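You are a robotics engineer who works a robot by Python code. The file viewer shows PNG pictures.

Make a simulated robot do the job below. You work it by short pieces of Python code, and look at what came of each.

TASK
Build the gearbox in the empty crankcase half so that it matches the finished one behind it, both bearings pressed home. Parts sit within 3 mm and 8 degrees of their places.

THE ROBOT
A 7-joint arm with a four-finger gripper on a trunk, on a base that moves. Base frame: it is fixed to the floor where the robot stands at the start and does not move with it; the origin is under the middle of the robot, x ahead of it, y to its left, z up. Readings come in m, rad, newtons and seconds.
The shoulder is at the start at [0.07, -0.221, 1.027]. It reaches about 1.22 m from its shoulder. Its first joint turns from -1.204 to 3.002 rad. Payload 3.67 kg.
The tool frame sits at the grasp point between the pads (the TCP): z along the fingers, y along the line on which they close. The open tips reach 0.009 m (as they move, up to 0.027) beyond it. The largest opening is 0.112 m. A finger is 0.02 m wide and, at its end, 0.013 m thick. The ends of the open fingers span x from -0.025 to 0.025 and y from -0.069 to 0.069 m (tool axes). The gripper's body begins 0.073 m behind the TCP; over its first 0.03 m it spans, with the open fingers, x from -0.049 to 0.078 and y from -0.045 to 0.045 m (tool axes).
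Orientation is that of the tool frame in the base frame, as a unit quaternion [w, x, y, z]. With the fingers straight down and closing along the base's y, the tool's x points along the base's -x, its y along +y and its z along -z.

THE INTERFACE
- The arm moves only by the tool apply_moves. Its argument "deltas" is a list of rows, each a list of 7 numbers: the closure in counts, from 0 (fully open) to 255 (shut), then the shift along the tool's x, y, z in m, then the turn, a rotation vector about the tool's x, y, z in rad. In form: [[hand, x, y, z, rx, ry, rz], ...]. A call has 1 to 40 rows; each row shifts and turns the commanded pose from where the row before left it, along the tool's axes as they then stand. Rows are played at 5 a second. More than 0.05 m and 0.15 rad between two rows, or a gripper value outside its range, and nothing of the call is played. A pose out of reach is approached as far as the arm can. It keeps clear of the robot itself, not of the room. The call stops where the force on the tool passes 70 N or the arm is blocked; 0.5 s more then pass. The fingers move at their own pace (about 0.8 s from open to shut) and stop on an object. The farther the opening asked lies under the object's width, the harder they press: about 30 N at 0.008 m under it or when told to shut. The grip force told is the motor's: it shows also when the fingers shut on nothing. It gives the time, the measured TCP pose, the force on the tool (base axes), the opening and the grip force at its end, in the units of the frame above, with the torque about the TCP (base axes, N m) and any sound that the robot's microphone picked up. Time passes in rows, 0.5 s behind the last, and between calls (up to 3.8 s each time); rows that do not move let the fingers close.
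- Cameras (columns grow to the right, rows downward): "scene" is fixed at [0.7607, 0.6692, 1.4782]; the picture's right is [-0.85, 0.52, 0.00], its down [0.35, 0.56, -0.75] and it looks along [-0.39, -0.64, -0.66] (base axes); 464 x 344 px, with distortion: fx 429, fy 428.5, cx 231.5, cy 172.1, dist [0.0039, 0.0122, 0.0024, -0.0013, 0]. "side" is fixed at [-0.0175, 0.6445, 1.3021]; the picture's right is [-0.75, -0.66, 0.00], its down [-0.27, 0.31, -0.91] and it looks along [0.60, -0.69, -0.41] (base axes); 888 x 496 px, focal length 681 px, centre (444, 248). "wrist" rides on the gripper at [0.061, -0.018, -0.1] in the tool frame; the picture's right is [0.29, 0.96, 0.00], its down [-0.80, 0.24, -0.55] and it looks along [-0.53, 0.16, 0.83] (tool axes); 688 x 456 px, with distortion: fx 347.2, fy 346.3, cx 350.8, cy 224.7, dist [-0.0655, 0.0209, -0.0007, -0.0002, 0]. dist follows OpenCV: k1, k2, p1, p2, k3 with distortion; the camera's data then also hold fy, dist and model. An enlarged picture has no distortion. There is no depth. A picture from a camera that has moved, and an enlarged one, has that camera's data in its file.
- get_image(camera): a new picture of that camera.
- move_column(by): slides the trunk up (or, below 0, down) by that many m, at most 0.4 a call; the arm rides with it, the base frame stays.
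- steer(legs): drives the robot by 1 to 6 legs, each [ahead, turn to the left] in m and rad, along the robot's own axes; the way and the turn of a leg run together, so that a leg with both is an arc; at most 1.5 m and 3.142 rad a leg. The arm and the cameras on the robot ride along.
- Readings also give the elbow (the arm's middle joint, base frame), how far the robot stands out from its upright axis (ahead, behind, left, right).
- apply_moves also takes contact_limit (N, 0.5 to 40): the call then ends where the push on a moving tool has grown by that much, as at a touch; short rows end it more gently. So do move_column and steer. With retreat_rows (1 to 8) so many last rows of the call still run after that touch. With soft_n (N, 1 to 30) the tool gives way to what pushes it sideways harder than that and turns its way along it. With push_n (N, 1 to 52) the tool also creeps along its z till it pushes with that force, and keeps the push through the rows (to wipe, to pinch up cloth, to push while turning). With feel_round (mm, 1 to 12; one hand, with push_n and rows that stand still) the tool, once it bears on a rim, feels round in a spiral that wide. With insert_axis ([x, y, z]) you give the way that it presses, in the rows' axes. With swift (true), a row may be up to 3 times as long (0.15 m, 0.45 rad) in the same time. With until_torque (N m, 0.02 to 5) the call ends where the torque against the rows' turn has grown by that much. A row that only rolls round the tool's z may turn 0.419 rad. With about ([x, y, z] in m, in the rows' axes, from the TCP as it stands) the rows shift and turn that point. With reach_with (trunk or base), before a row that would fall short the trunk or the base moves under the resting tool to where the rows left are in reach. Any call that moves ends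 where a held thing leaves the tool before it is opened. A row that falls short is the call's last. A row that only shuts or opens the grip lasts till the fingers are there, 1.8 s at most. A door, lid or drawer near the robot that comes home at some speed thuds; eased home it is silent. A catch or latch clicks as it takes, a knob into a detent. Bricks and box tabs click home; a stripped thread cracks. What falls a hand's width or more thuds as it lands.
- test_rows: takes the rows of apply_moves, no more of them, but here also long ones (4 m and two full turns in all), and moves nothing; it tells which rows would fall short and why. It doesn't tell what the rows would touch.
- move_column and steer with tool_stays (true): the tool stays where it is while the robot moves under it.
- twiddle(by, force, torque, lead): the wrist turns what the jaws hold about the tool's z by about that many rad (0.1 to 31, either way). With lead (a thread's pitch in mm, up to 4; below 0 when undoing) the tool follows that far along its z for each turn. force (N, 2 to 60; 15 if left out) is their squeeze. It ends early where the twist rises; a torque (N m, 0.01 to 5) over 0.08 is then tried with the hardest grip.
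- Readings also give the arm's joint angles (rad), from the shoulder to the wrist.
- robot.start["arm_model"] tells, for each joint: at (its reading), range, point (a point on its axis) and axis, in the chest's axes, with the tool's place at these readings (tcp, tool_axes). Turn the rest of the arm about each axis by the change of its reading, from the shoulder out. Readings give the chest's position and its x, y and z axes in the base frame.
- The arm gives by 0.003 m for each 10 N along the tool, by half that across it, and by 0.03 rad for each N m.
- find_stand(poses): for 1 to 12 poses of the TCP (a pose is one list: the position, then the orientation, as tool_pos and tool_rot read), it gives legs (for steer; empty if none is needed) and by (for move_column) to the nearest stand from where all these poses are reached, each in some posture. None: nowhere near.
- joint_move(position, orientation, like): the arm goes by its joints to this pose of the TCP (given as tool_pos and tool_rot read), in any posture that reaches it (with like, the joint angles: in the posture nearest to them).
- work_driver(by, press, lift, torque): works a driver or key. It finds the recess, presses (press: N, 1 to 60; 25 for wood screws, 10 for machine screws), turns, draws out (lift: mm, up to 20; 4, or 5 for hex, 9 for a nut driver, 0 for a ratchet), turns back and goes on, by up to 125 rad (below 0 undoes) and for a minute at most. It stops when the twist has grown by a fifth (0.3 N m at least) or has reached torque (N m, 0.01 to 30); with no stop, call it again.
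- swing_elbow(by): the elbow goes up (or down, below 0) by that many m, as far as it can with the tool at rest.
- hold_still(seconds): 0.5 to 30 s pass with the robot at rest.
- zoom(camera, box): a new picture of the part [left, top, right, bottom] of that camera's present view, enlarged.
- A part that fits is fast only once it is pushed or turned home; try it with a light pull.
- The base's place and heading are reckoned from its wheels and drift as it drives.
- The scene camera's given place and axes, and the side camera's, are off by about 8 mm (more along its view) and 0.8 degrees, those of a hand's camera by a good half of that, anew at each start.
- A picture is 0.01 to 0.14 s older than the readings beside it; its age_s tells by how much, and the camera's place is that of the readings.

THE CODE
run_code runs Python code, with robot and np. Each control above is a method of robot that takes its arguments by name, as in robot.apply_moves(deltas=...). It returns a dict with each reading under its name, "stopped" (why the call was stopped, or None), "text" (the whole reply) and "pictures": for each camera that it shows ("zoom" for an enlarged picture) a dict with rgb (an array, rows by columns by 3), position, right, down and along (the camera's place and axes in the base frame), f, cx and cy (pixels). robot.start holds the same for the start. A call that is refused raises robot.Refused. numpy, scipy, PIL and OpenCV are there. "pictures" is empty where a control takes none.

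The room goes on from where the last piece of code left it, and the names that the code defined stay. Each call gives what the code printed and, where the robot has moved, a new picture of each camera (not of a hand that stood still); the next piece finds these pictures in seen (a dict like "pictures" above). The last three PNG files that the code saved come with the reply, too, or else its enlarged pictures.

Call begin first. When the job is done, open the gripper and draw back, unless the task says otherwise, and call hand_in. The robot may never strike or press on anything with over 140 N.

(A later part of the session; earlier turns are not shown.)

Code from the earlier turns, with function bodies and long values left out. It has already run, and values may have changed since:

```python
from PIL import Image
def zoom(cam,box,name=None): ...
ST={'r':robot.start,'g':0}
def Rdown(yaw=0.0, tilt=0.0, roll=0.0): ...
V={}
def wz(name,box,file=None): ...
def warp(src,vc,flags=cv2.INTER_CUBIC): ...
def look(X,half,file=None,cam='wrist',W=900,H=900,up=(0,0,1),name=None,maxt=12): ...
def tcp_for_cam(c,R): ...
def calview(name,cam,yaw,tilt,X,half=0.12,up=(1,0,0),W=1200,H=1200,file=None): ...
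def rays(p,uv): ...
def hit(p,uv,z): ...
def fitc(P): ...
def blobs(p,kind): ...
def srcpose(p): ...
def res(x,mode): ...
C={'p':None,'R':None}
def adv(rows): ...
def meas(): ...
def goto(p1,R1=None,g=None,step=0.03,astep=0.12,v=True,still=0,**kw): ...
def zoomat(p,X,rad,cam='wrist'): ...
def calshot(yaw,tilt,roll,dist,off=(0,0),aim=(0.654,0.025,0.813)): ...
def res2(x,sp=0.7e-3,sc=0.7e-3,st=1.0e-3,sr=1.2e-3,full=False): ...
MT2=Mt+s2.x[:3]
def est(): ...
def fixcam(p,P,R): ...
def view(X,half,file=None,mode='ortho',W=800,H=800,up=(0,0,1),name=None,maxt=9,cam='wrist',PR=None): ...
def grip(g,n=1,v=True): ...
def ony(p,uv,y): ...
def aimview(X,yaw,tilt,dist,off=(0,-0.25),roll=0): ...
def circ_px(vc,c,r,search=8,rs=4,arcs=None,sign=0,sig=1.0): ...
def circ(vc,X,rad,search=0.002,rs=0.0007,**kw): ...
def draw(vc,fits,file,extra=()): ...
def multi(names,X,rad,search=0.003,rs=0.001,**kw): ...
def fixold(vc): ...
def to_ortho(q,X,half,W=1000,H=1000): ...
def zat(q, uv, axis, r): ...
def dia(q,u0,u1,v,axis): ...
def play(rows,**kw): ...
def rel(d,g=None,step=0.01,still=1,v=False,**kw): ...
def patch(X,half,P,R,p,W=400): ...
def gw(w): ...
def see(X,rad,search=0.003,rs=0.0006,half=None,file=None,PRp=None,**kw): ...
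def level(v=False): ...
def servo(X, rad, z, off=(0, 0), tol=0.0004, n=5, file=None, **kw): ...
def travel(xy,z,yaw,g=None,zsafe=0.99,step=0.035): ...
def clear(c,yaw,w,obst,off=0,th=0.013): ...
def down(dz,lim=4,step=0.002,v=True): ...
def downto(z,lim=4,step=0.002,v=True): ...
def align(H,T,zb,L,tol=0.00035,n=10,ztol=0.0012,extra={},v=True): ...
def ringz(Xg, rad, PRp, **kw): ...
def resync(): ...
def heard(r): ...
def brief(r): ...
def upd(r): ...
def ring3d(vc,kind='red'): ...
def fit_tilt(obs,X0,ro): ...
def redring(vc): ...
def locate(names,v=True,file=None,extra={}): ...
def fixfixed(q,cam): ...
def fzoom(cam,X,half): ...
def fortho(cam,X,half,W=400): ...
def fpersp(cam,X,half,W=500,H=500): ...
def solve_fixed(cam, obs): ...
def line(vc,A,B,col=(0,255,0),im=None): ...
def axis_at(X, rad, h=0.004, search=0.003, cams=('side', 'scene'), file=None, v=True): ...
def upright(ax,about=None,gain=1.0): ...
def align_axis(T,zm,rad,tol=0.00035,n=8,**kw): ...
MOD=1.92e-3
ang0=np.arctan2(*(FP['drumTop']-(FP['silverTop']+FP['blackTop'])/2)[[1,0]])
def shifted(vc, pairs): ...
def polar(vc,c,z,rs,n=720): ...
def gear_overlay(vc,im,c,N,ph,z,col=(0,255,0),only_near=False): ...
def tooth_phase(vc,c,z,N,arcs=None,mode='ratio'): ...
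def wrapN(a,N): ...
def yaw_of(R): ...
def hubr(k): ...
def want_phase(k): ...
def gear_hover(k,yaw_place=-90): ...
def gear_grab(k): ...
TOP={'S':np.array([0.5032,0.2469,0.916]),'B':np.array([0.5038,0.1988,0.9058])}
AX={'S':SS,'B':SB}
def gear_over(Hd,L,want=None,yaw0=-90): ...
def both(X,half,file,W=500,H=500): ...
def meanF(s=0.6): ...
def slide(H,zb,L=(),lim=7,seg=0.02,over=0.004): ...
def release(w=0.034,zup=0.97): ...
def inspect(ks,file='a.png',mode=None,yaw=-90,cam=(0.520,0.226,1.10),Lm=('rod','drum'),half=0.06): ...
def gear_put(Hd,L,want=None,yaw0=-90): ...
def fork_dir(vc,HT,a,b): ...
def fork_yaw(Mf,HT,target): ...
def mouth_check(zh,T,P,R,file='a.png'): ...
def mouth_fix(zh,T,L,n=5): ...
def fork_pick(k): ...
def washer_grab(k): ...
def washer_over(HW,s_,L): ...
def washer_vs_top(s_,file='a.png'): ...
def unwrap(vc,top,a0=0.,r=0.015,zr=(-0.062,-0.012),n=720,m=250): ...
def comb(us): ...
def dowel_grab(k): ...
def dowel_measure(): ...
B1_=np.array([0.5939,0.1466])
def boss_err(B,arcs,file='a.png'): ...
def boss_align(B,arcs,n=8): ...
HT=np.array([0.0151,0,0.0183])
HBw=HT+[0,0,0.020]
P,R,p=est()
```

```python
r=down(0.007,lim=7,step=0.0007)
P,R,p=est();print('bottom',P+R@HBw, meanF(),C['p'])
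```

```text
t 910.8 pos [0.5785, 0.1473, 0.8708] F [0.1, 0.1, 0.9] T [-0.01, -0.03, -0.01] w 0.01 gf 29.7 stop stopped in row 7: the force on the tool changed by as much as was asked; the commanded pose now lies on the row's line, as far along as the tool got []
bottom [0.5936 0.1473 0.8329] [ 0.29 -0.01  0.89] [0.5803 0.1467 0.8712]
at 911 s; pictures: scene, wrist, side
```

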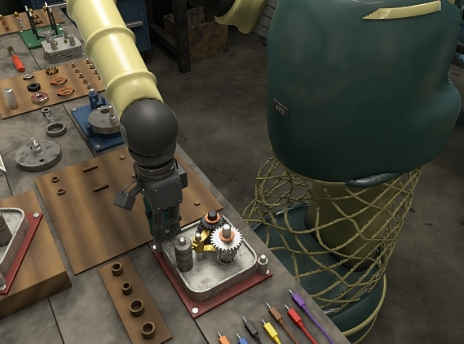

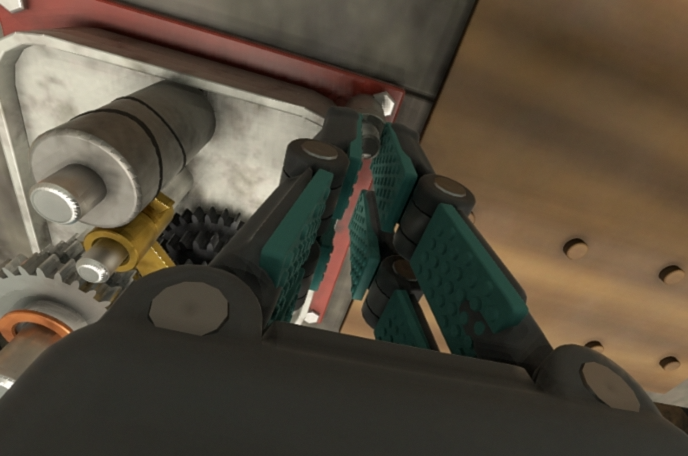

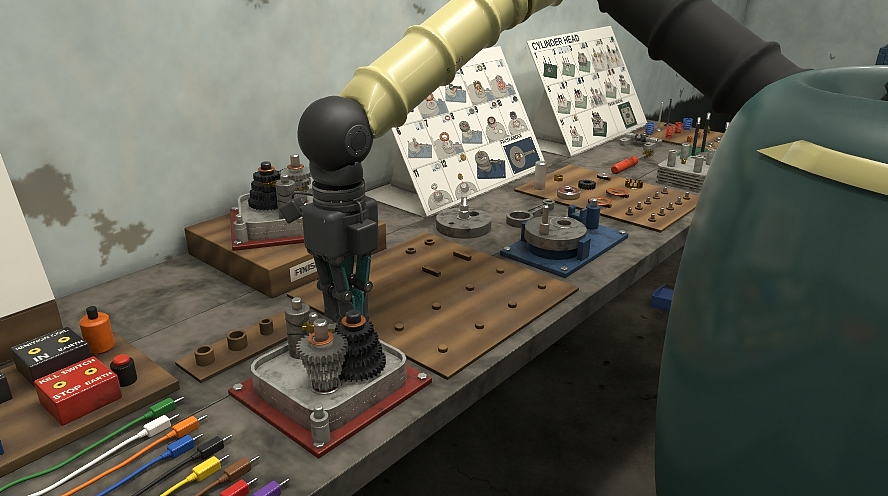

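```python
rel([-0.0003,0.0003,0.0006])
release(0.022,0.90)
P,R,p=est()
vc=view(np.array([*B1_,0.845]),0.02,'a.png',W=600,H=600,PR=(P,R))
rel([0,0,1.0-C['p'][2]],step=0.015)
zoom('side',(225,200,275,255),'b.png')
zoom('side',(300,400,340,444),'c.png')
```

```text
at 917 s; pictures: scene, wrist, side, a.png, b.png, c.png
```

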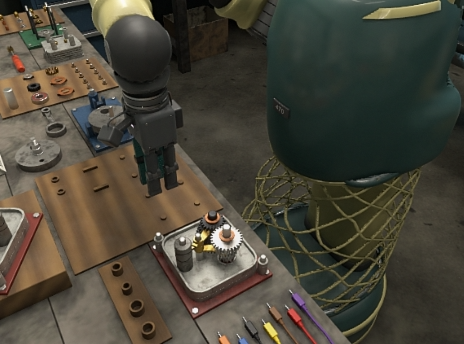

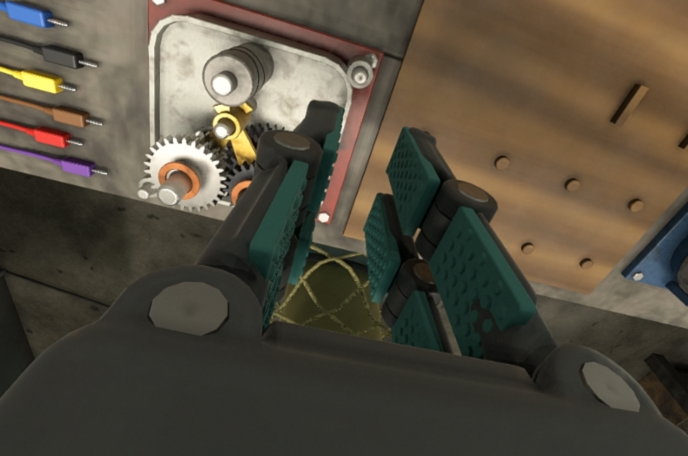

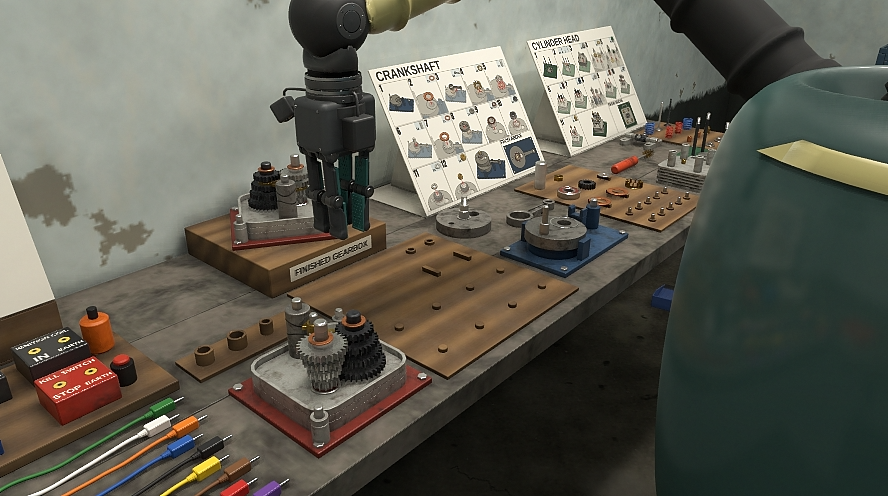

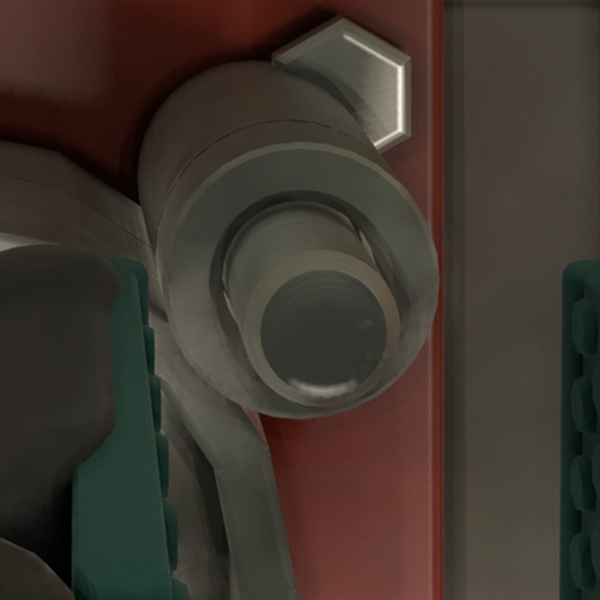

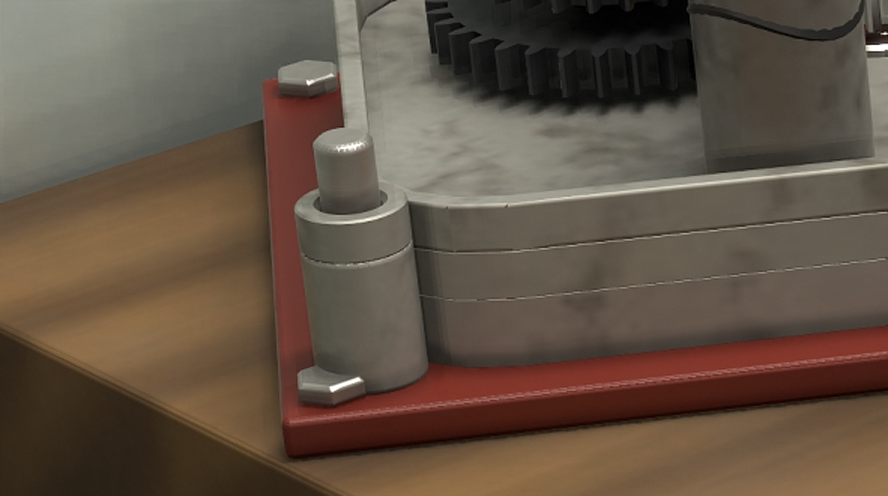

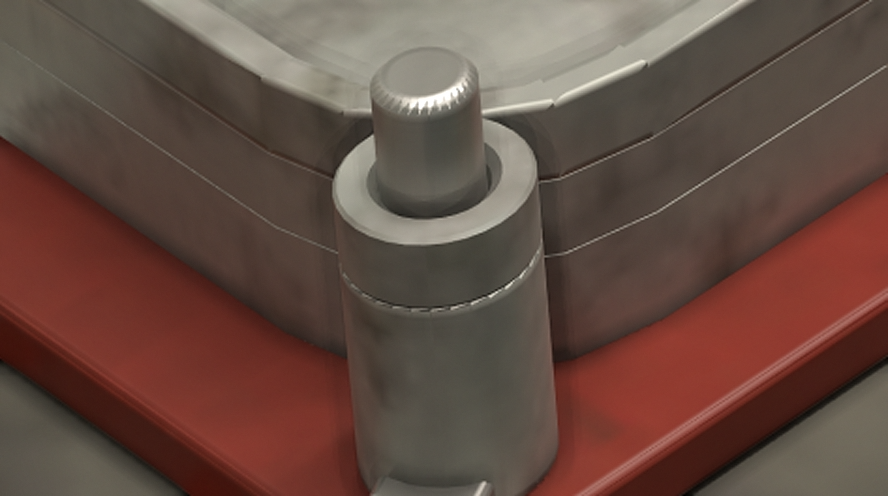

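```python
travel([0.53,0.2],1.0,-90,g=gw(0.10),zsafe=1.0)
vc=inspect(['B4','S4'],Lm=('boss1',)) if False else None
R=Rdown(-90,15);t=np.array((0.520,0.226,1.12))-R@MT2
goto(t,R,g=gw(0.10),v=False,still=2);ST['yaw']=-90
vc=view([0.525,0.2207,0.86],0.10,'a.png',W=1000,H=1000,maxt=9)
```

```text
at 922 s; pictures: scene, wrist, side, a.png
```

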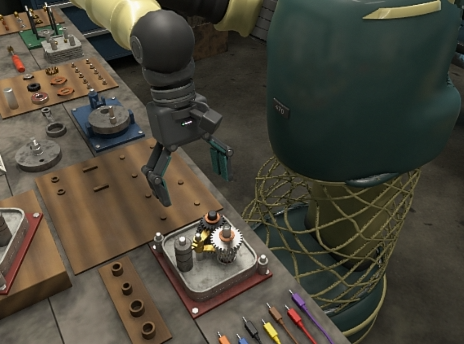

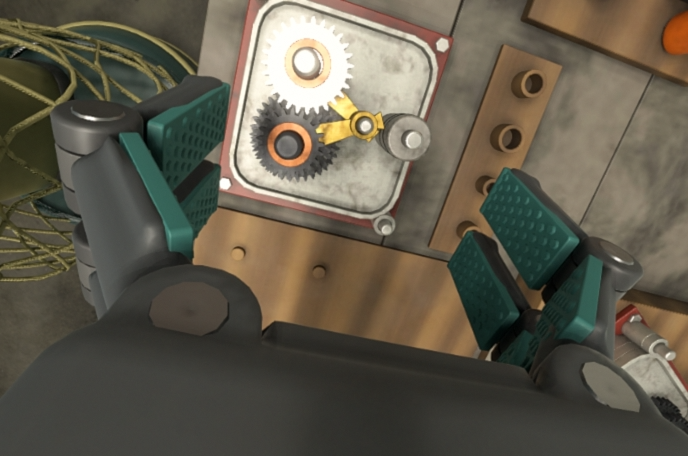

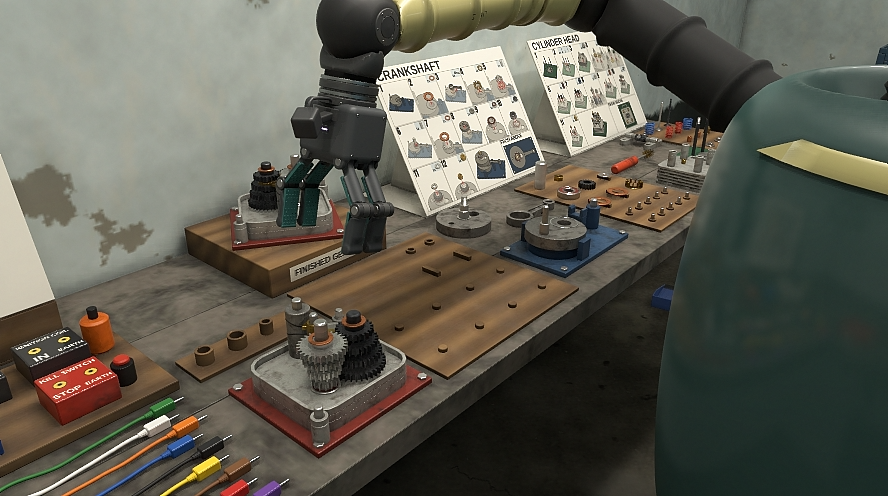

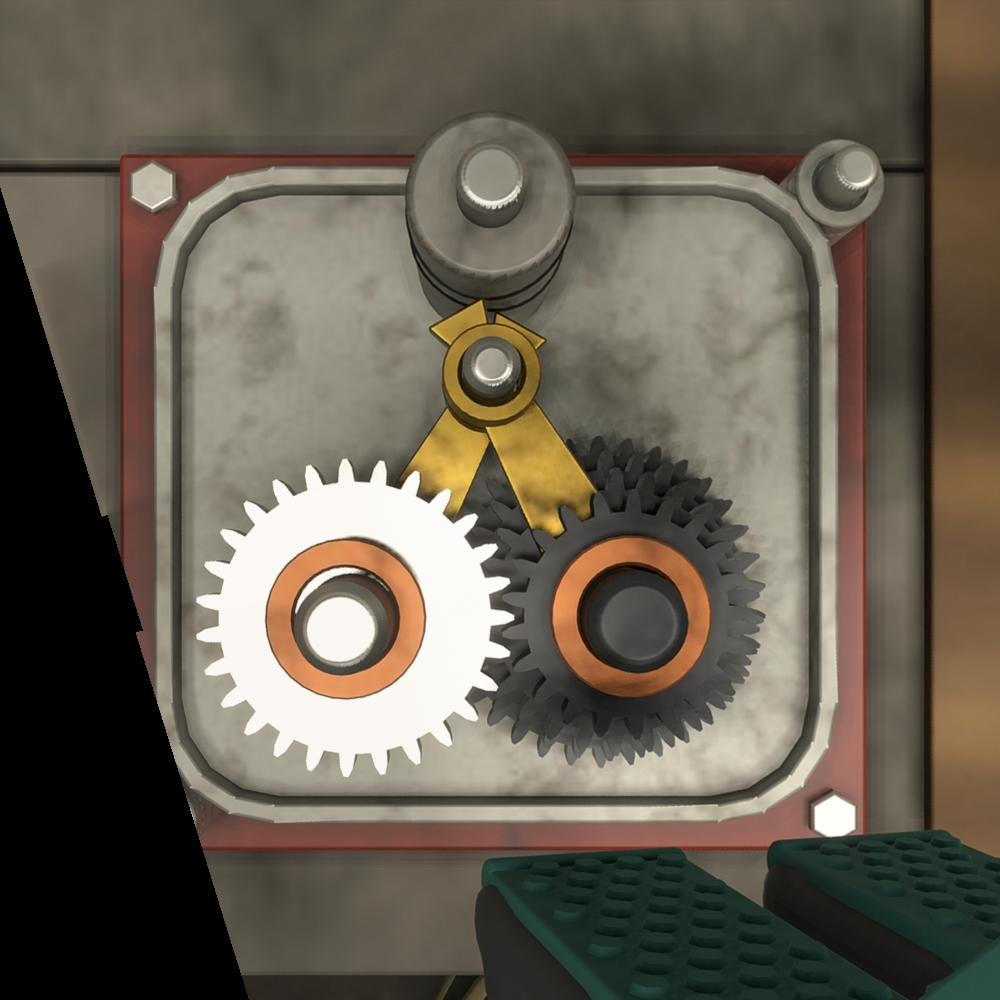

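```python
Image.fromarray(vc['rgb']).save('final_top.png') if False else None
VF=vc
for k,v in V.items():
    try: print(k,np.round(v['X'],3),v['half'],np.round(v['position'],3),v['rgb'].shape)
    except Exception as e: print(k,e)
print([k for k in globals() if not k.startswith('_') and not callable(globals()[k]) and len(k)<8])
```

```text
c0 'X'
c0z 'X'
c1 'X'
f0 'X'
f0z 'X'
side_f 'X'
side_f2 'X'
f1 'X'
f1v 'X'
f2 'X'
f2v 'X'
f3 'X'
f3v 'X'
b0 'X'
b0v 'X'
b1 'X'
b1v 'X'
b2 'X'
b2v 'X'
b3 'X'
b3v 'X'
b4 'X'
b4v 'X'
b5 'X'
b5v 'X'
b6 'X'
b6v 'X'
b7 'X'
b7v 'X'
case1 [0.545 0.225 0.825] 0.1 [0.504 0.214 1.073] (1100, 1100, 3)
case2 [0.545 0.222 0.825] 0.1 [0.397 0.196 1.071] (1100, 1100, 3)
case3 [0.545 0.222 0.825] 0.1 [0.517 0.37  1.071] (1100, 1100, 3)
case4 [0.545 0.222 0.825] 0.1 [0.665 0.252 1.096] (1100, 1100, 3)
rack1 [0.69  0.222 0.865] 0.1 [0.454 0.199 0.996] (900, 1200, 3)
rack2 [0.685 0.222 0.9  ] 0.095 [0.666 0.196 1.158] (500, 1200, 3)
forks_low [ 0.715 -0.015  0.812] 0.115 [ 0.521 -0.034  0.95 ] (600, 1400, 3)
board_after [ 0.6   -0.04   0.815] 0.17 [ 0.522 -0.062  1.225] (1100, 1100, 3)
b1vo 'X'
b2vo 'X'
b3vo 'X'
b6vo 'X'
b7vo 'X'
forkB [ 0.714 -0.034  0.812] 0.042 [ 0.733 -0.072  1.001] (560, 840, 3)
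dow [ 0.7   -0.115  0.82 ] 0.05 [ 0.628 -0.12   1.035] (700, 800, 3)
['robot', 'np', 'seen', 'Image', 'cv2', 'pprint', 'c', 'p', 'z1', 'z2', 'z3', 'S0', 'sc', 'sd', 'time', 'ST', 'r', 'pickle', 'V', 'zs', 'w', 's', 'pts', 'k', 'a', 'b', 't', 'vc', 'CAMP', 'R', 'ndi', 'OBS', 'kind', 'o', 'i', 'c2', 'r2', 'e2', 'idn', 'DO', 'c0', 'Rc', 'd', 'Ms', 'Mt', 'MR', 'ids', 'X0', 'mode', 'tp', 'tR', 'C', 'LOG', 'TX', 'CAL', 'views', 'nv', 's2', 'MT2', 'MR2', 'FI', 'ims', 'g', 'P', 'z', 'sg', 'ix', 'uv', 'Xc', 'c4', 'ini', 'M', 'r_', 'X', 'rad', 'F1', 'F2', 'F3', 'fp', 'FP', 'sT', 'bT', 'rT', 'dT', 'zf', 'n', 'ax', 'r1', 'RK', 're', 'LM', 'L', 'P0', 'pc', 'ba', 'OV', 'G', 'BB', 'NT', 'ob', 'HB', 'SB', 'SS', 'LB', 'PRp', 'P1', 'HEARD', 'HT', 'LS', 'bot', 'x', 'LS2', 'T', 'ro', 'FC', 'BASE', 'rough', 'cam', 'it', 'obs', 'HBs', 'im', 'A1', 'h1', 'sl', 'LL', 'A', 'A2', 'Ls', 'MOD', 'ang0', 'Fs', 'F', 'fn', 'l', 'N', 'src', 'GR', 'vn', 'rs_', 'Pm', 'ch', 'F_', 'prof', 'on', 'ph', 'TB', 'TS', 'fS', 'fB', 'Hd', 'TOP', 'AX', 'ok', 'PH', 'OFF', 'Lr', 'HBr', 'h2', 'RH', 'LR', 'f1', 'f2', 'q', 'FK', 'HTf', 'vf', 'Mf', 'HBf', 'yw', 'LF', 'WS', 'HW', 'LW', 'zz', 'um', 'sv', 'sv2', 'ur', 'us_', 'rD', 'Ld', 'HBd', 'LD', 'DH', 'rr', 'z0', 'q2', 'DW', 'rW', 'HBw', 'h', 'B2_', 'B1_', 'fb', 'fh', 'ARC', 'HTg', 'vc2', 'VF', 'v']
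at 922 s; pictures: none, as the robot has not moved
```

```python
print(MOD); print(ang0); print(TOP, AX)
for k in ('f1v','f2v','f3v','f0z'):
    v=V[k]; print(k, v['position'], v['rgb'].shape, [x for x in v.keys()])
```

```text
0.00192
2.5858664912852047
{'S': array([0.5031, 0.247 , 0.916 ]), 'B': array([0.5038, 0.1985, 0.9058]), 'R': array([0.5476, 0.2226, 0.898 ])} {'S': array([0.504 , 0.2467]), 'B': array([0.504 , 0.1987])}
f1v [ 0.6147 -0.0278  0.9705] (800, 1000, 3) ['position', 'right', 'down', 'along', 'f', 'cx', 'cy', 'W', 'H', 'rgb', 'tp', 'tR', 'cam', 'src']
f2v [0.7878 0.2795 0.9826] (800, 1000, 3) ['position', 'right', 'down', 'along', 'f', 'cx', 'cy', 'W', 'H', 'rgb', 'tp', 'tR', 'cam', 'src']
f3v [0.8623 0.0308 1.2002] (1000, 1000, 3) ['position', 'right', 'down', 'along', 'f', 'cx', 'cy', 'W', 'H', 'rgb', 'tp', 'tR', 'cam', 'src']
f0z [0.7397 0.0328 1.1808] (452, 688, 3) ['position', 'right', 'down', 'along', 'f', 'cx', 'cy', 'age_s', 'rgb', 'tp', 'tR']
at 922 s; pictures: none, as the robot has not moved
```

```python
Image.fromarray(V['f3v']['rgb']).save('a.png')
goto(np.array([0.47,0.02,1.12]),Rdown(-90,0),g=0,v=False,step=0.03,still=1)
both(np.array([0.525,0.2207,0.865]),0.085,'b.png',W=700,H=700)
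both(np.array([0.87,0.02,0.92]),0.085,'c.png',W=700,H=700)
```

```text
Traceback (most recent call last):
  File "code62", line 14, in both
    Image.fromarray(np.hstack([fpersp(c,X,half,W,H)['rgb'] for c in('side','scene')])).save(file)
                               ~~~~~~^^^^^^^^^^^^^^
  File "code49", line 11, in fpersp
    z=fzoom(cam,X,half*max(1,H/W));vc=virt(z['position'],X,half,W,H);vc['rgb']=warp(z,vc)[0];return vc
  File "code49", line 7, in fzoom
    return fixfixed(zoomat(fixfixed(BASE[cam],cam),X,half,cam),cam)
  File "code49", line 4, in fixfixed
    q=dict(q);dt,dR=FC[cam];A=dR@camR(q);q['position']=np.array(q['position'])+dt;q['right'],q['down'],q['along']=A[:,0],A[:,1],A[:,2];return q
TypeError: 'NoneType' object is not iterable
at 924 s; pictures: scene, wrist, side, a.png, b.png
```

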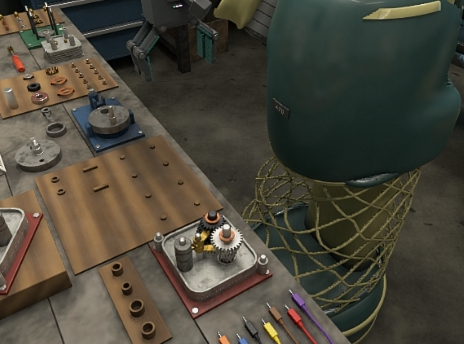

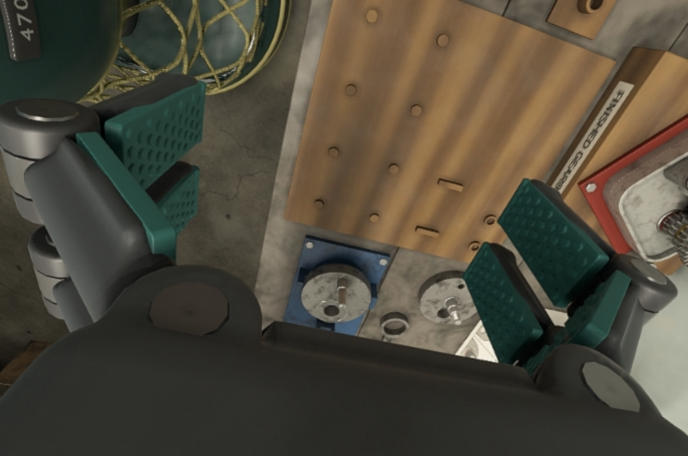

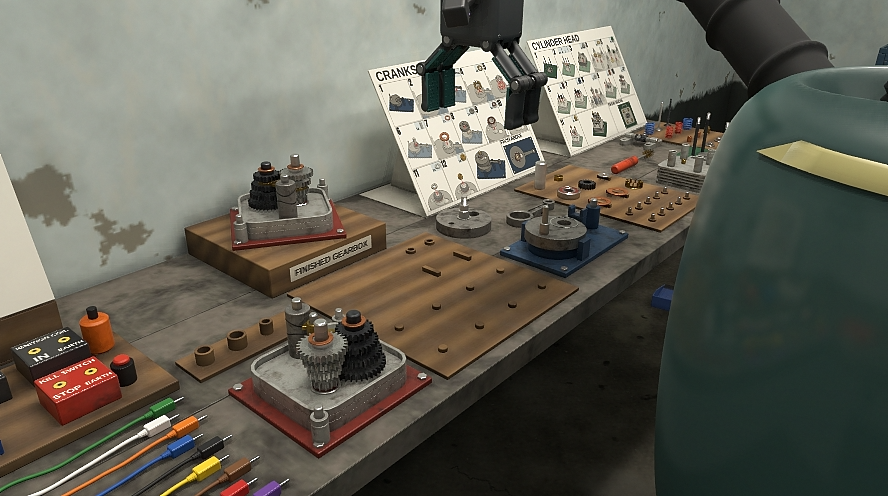

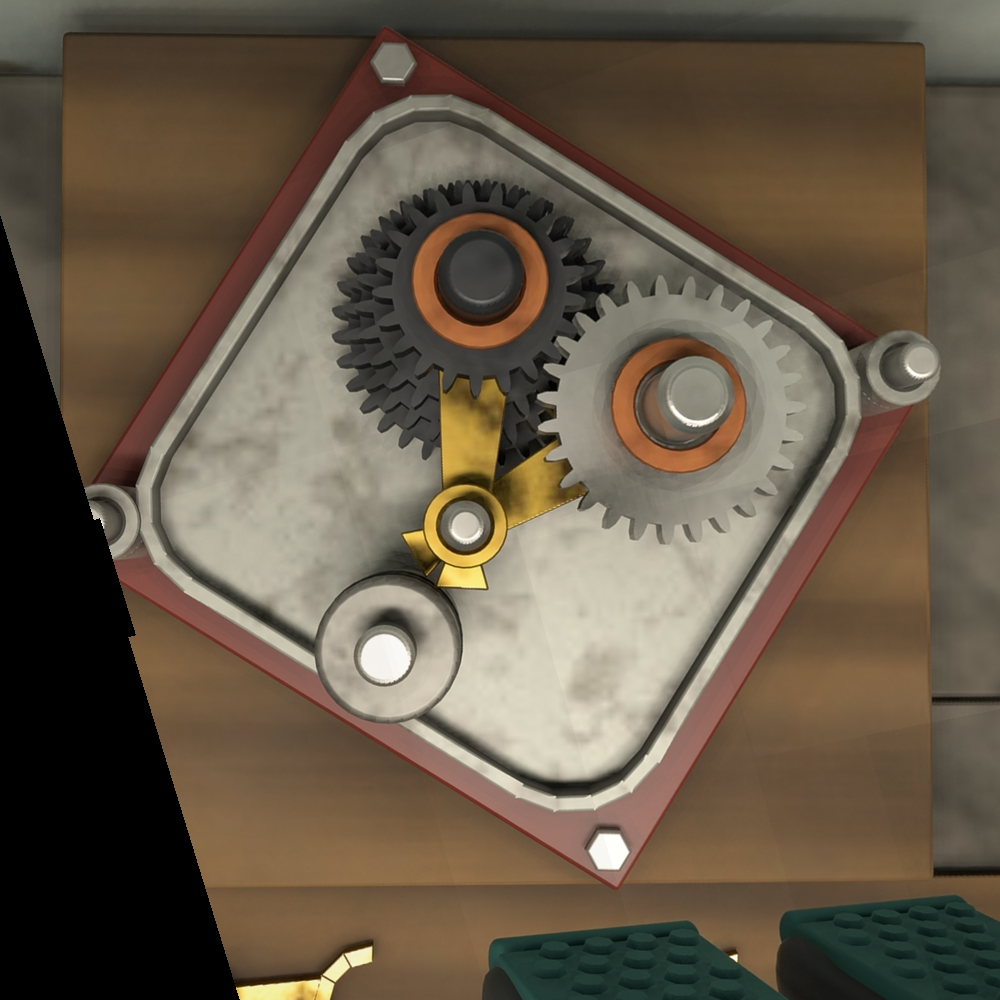

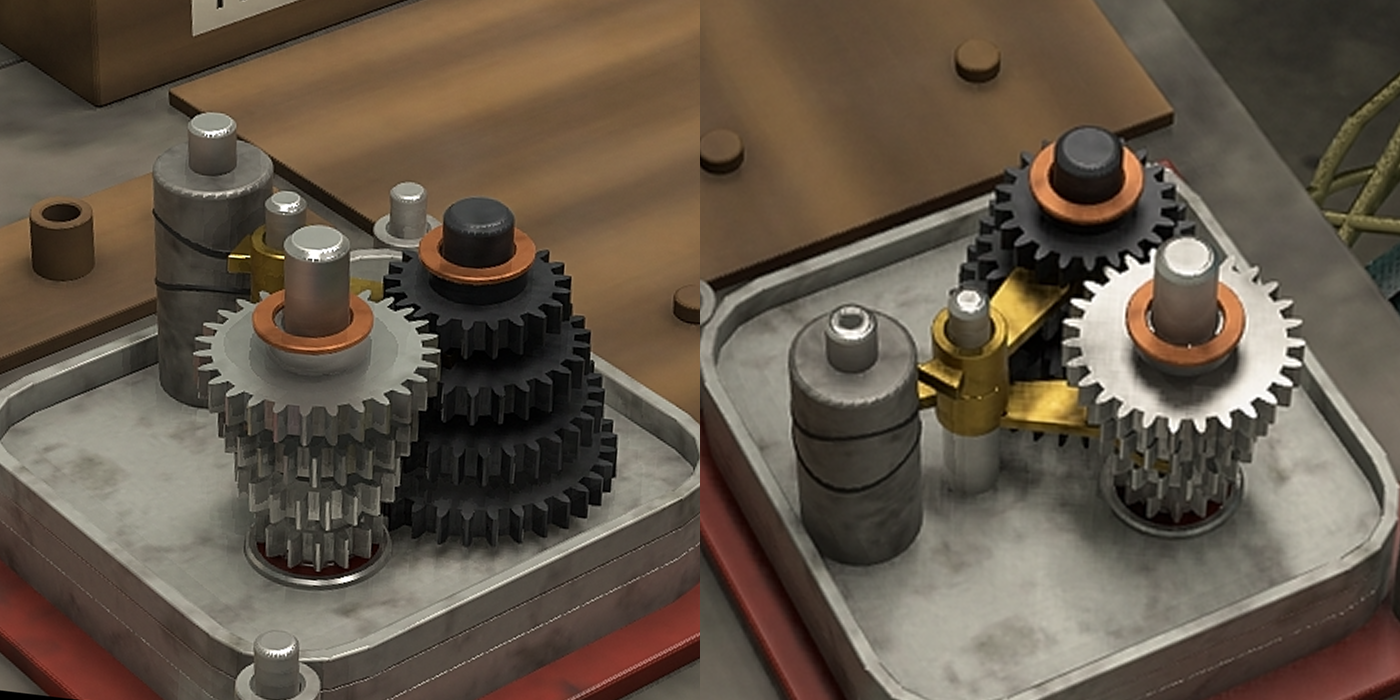

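```python
r=goto(np.array([0.42,-0.05,1.12]),Rdown(-90,0),g=0,v=True,step=0.03,still=2)
robot.hold_still(seconds=2)
a=fpersp('side',np.array([0.87,0.02,0.915]),0.11,700,560)['rgb'];b=fpersp('side',np.array([0.525,0.2207,0.855]),0.11,700,560)['rgb']
Image.fromarray(np.hstack([a,b])).save('a.png')
zoom('scene',(20,120,300,330),'b.png')
```

```text
t 925.2 pos [0.4184, -0.0497, 1.1166] F [-0.5, -0.7, 0.6] T [-0.02, 0.0, 0.03] w 0.1121 gf 0.0 stop None []
at 927 s; pictures: scene, wrist, side, a.png, b.png
```

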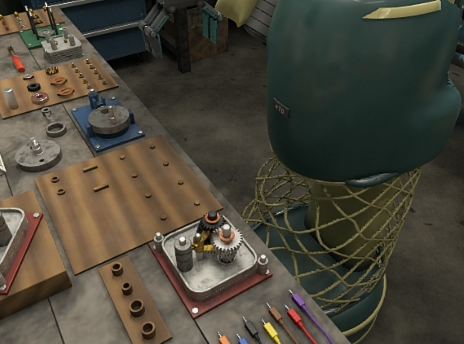

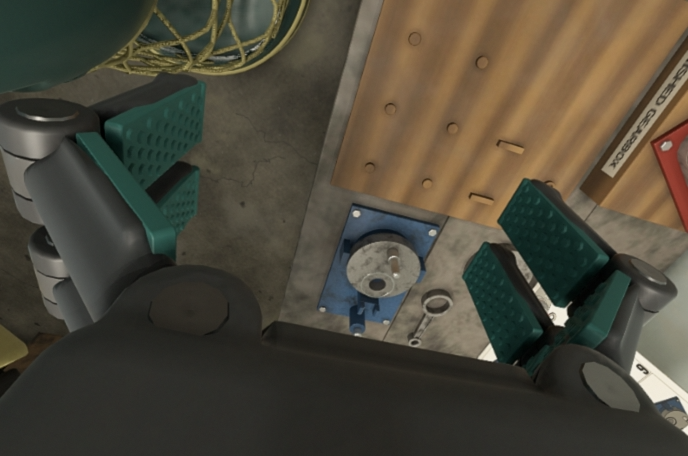

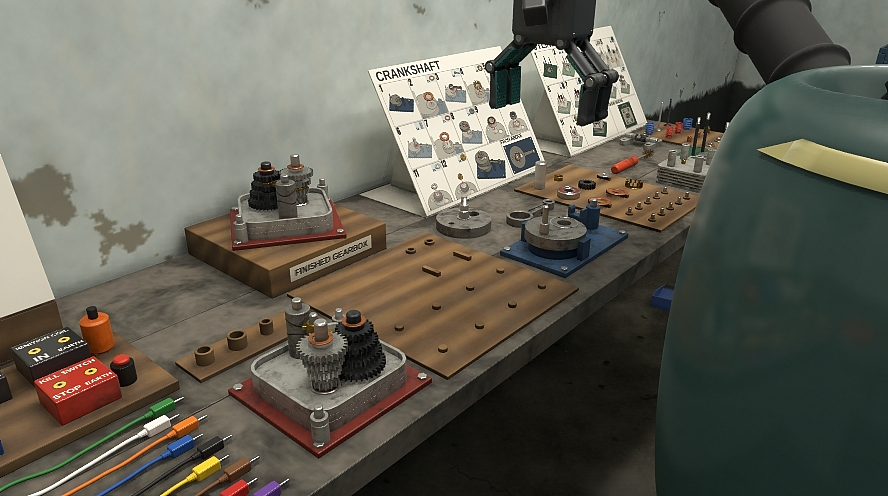

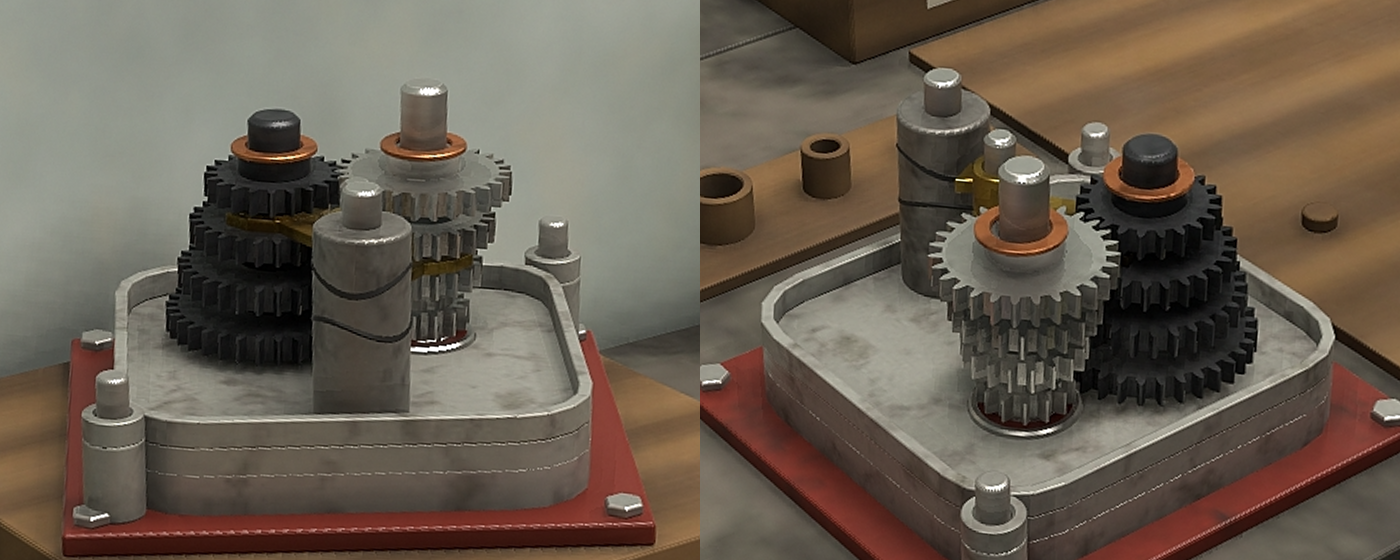

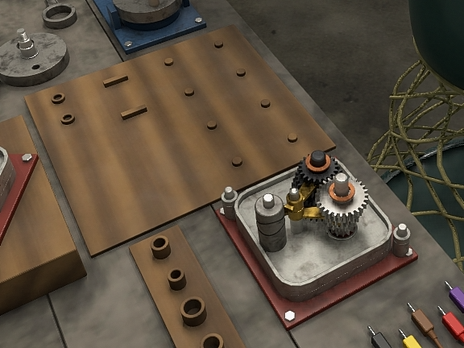

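Request:
hand_in()

```text
Handed in.
```

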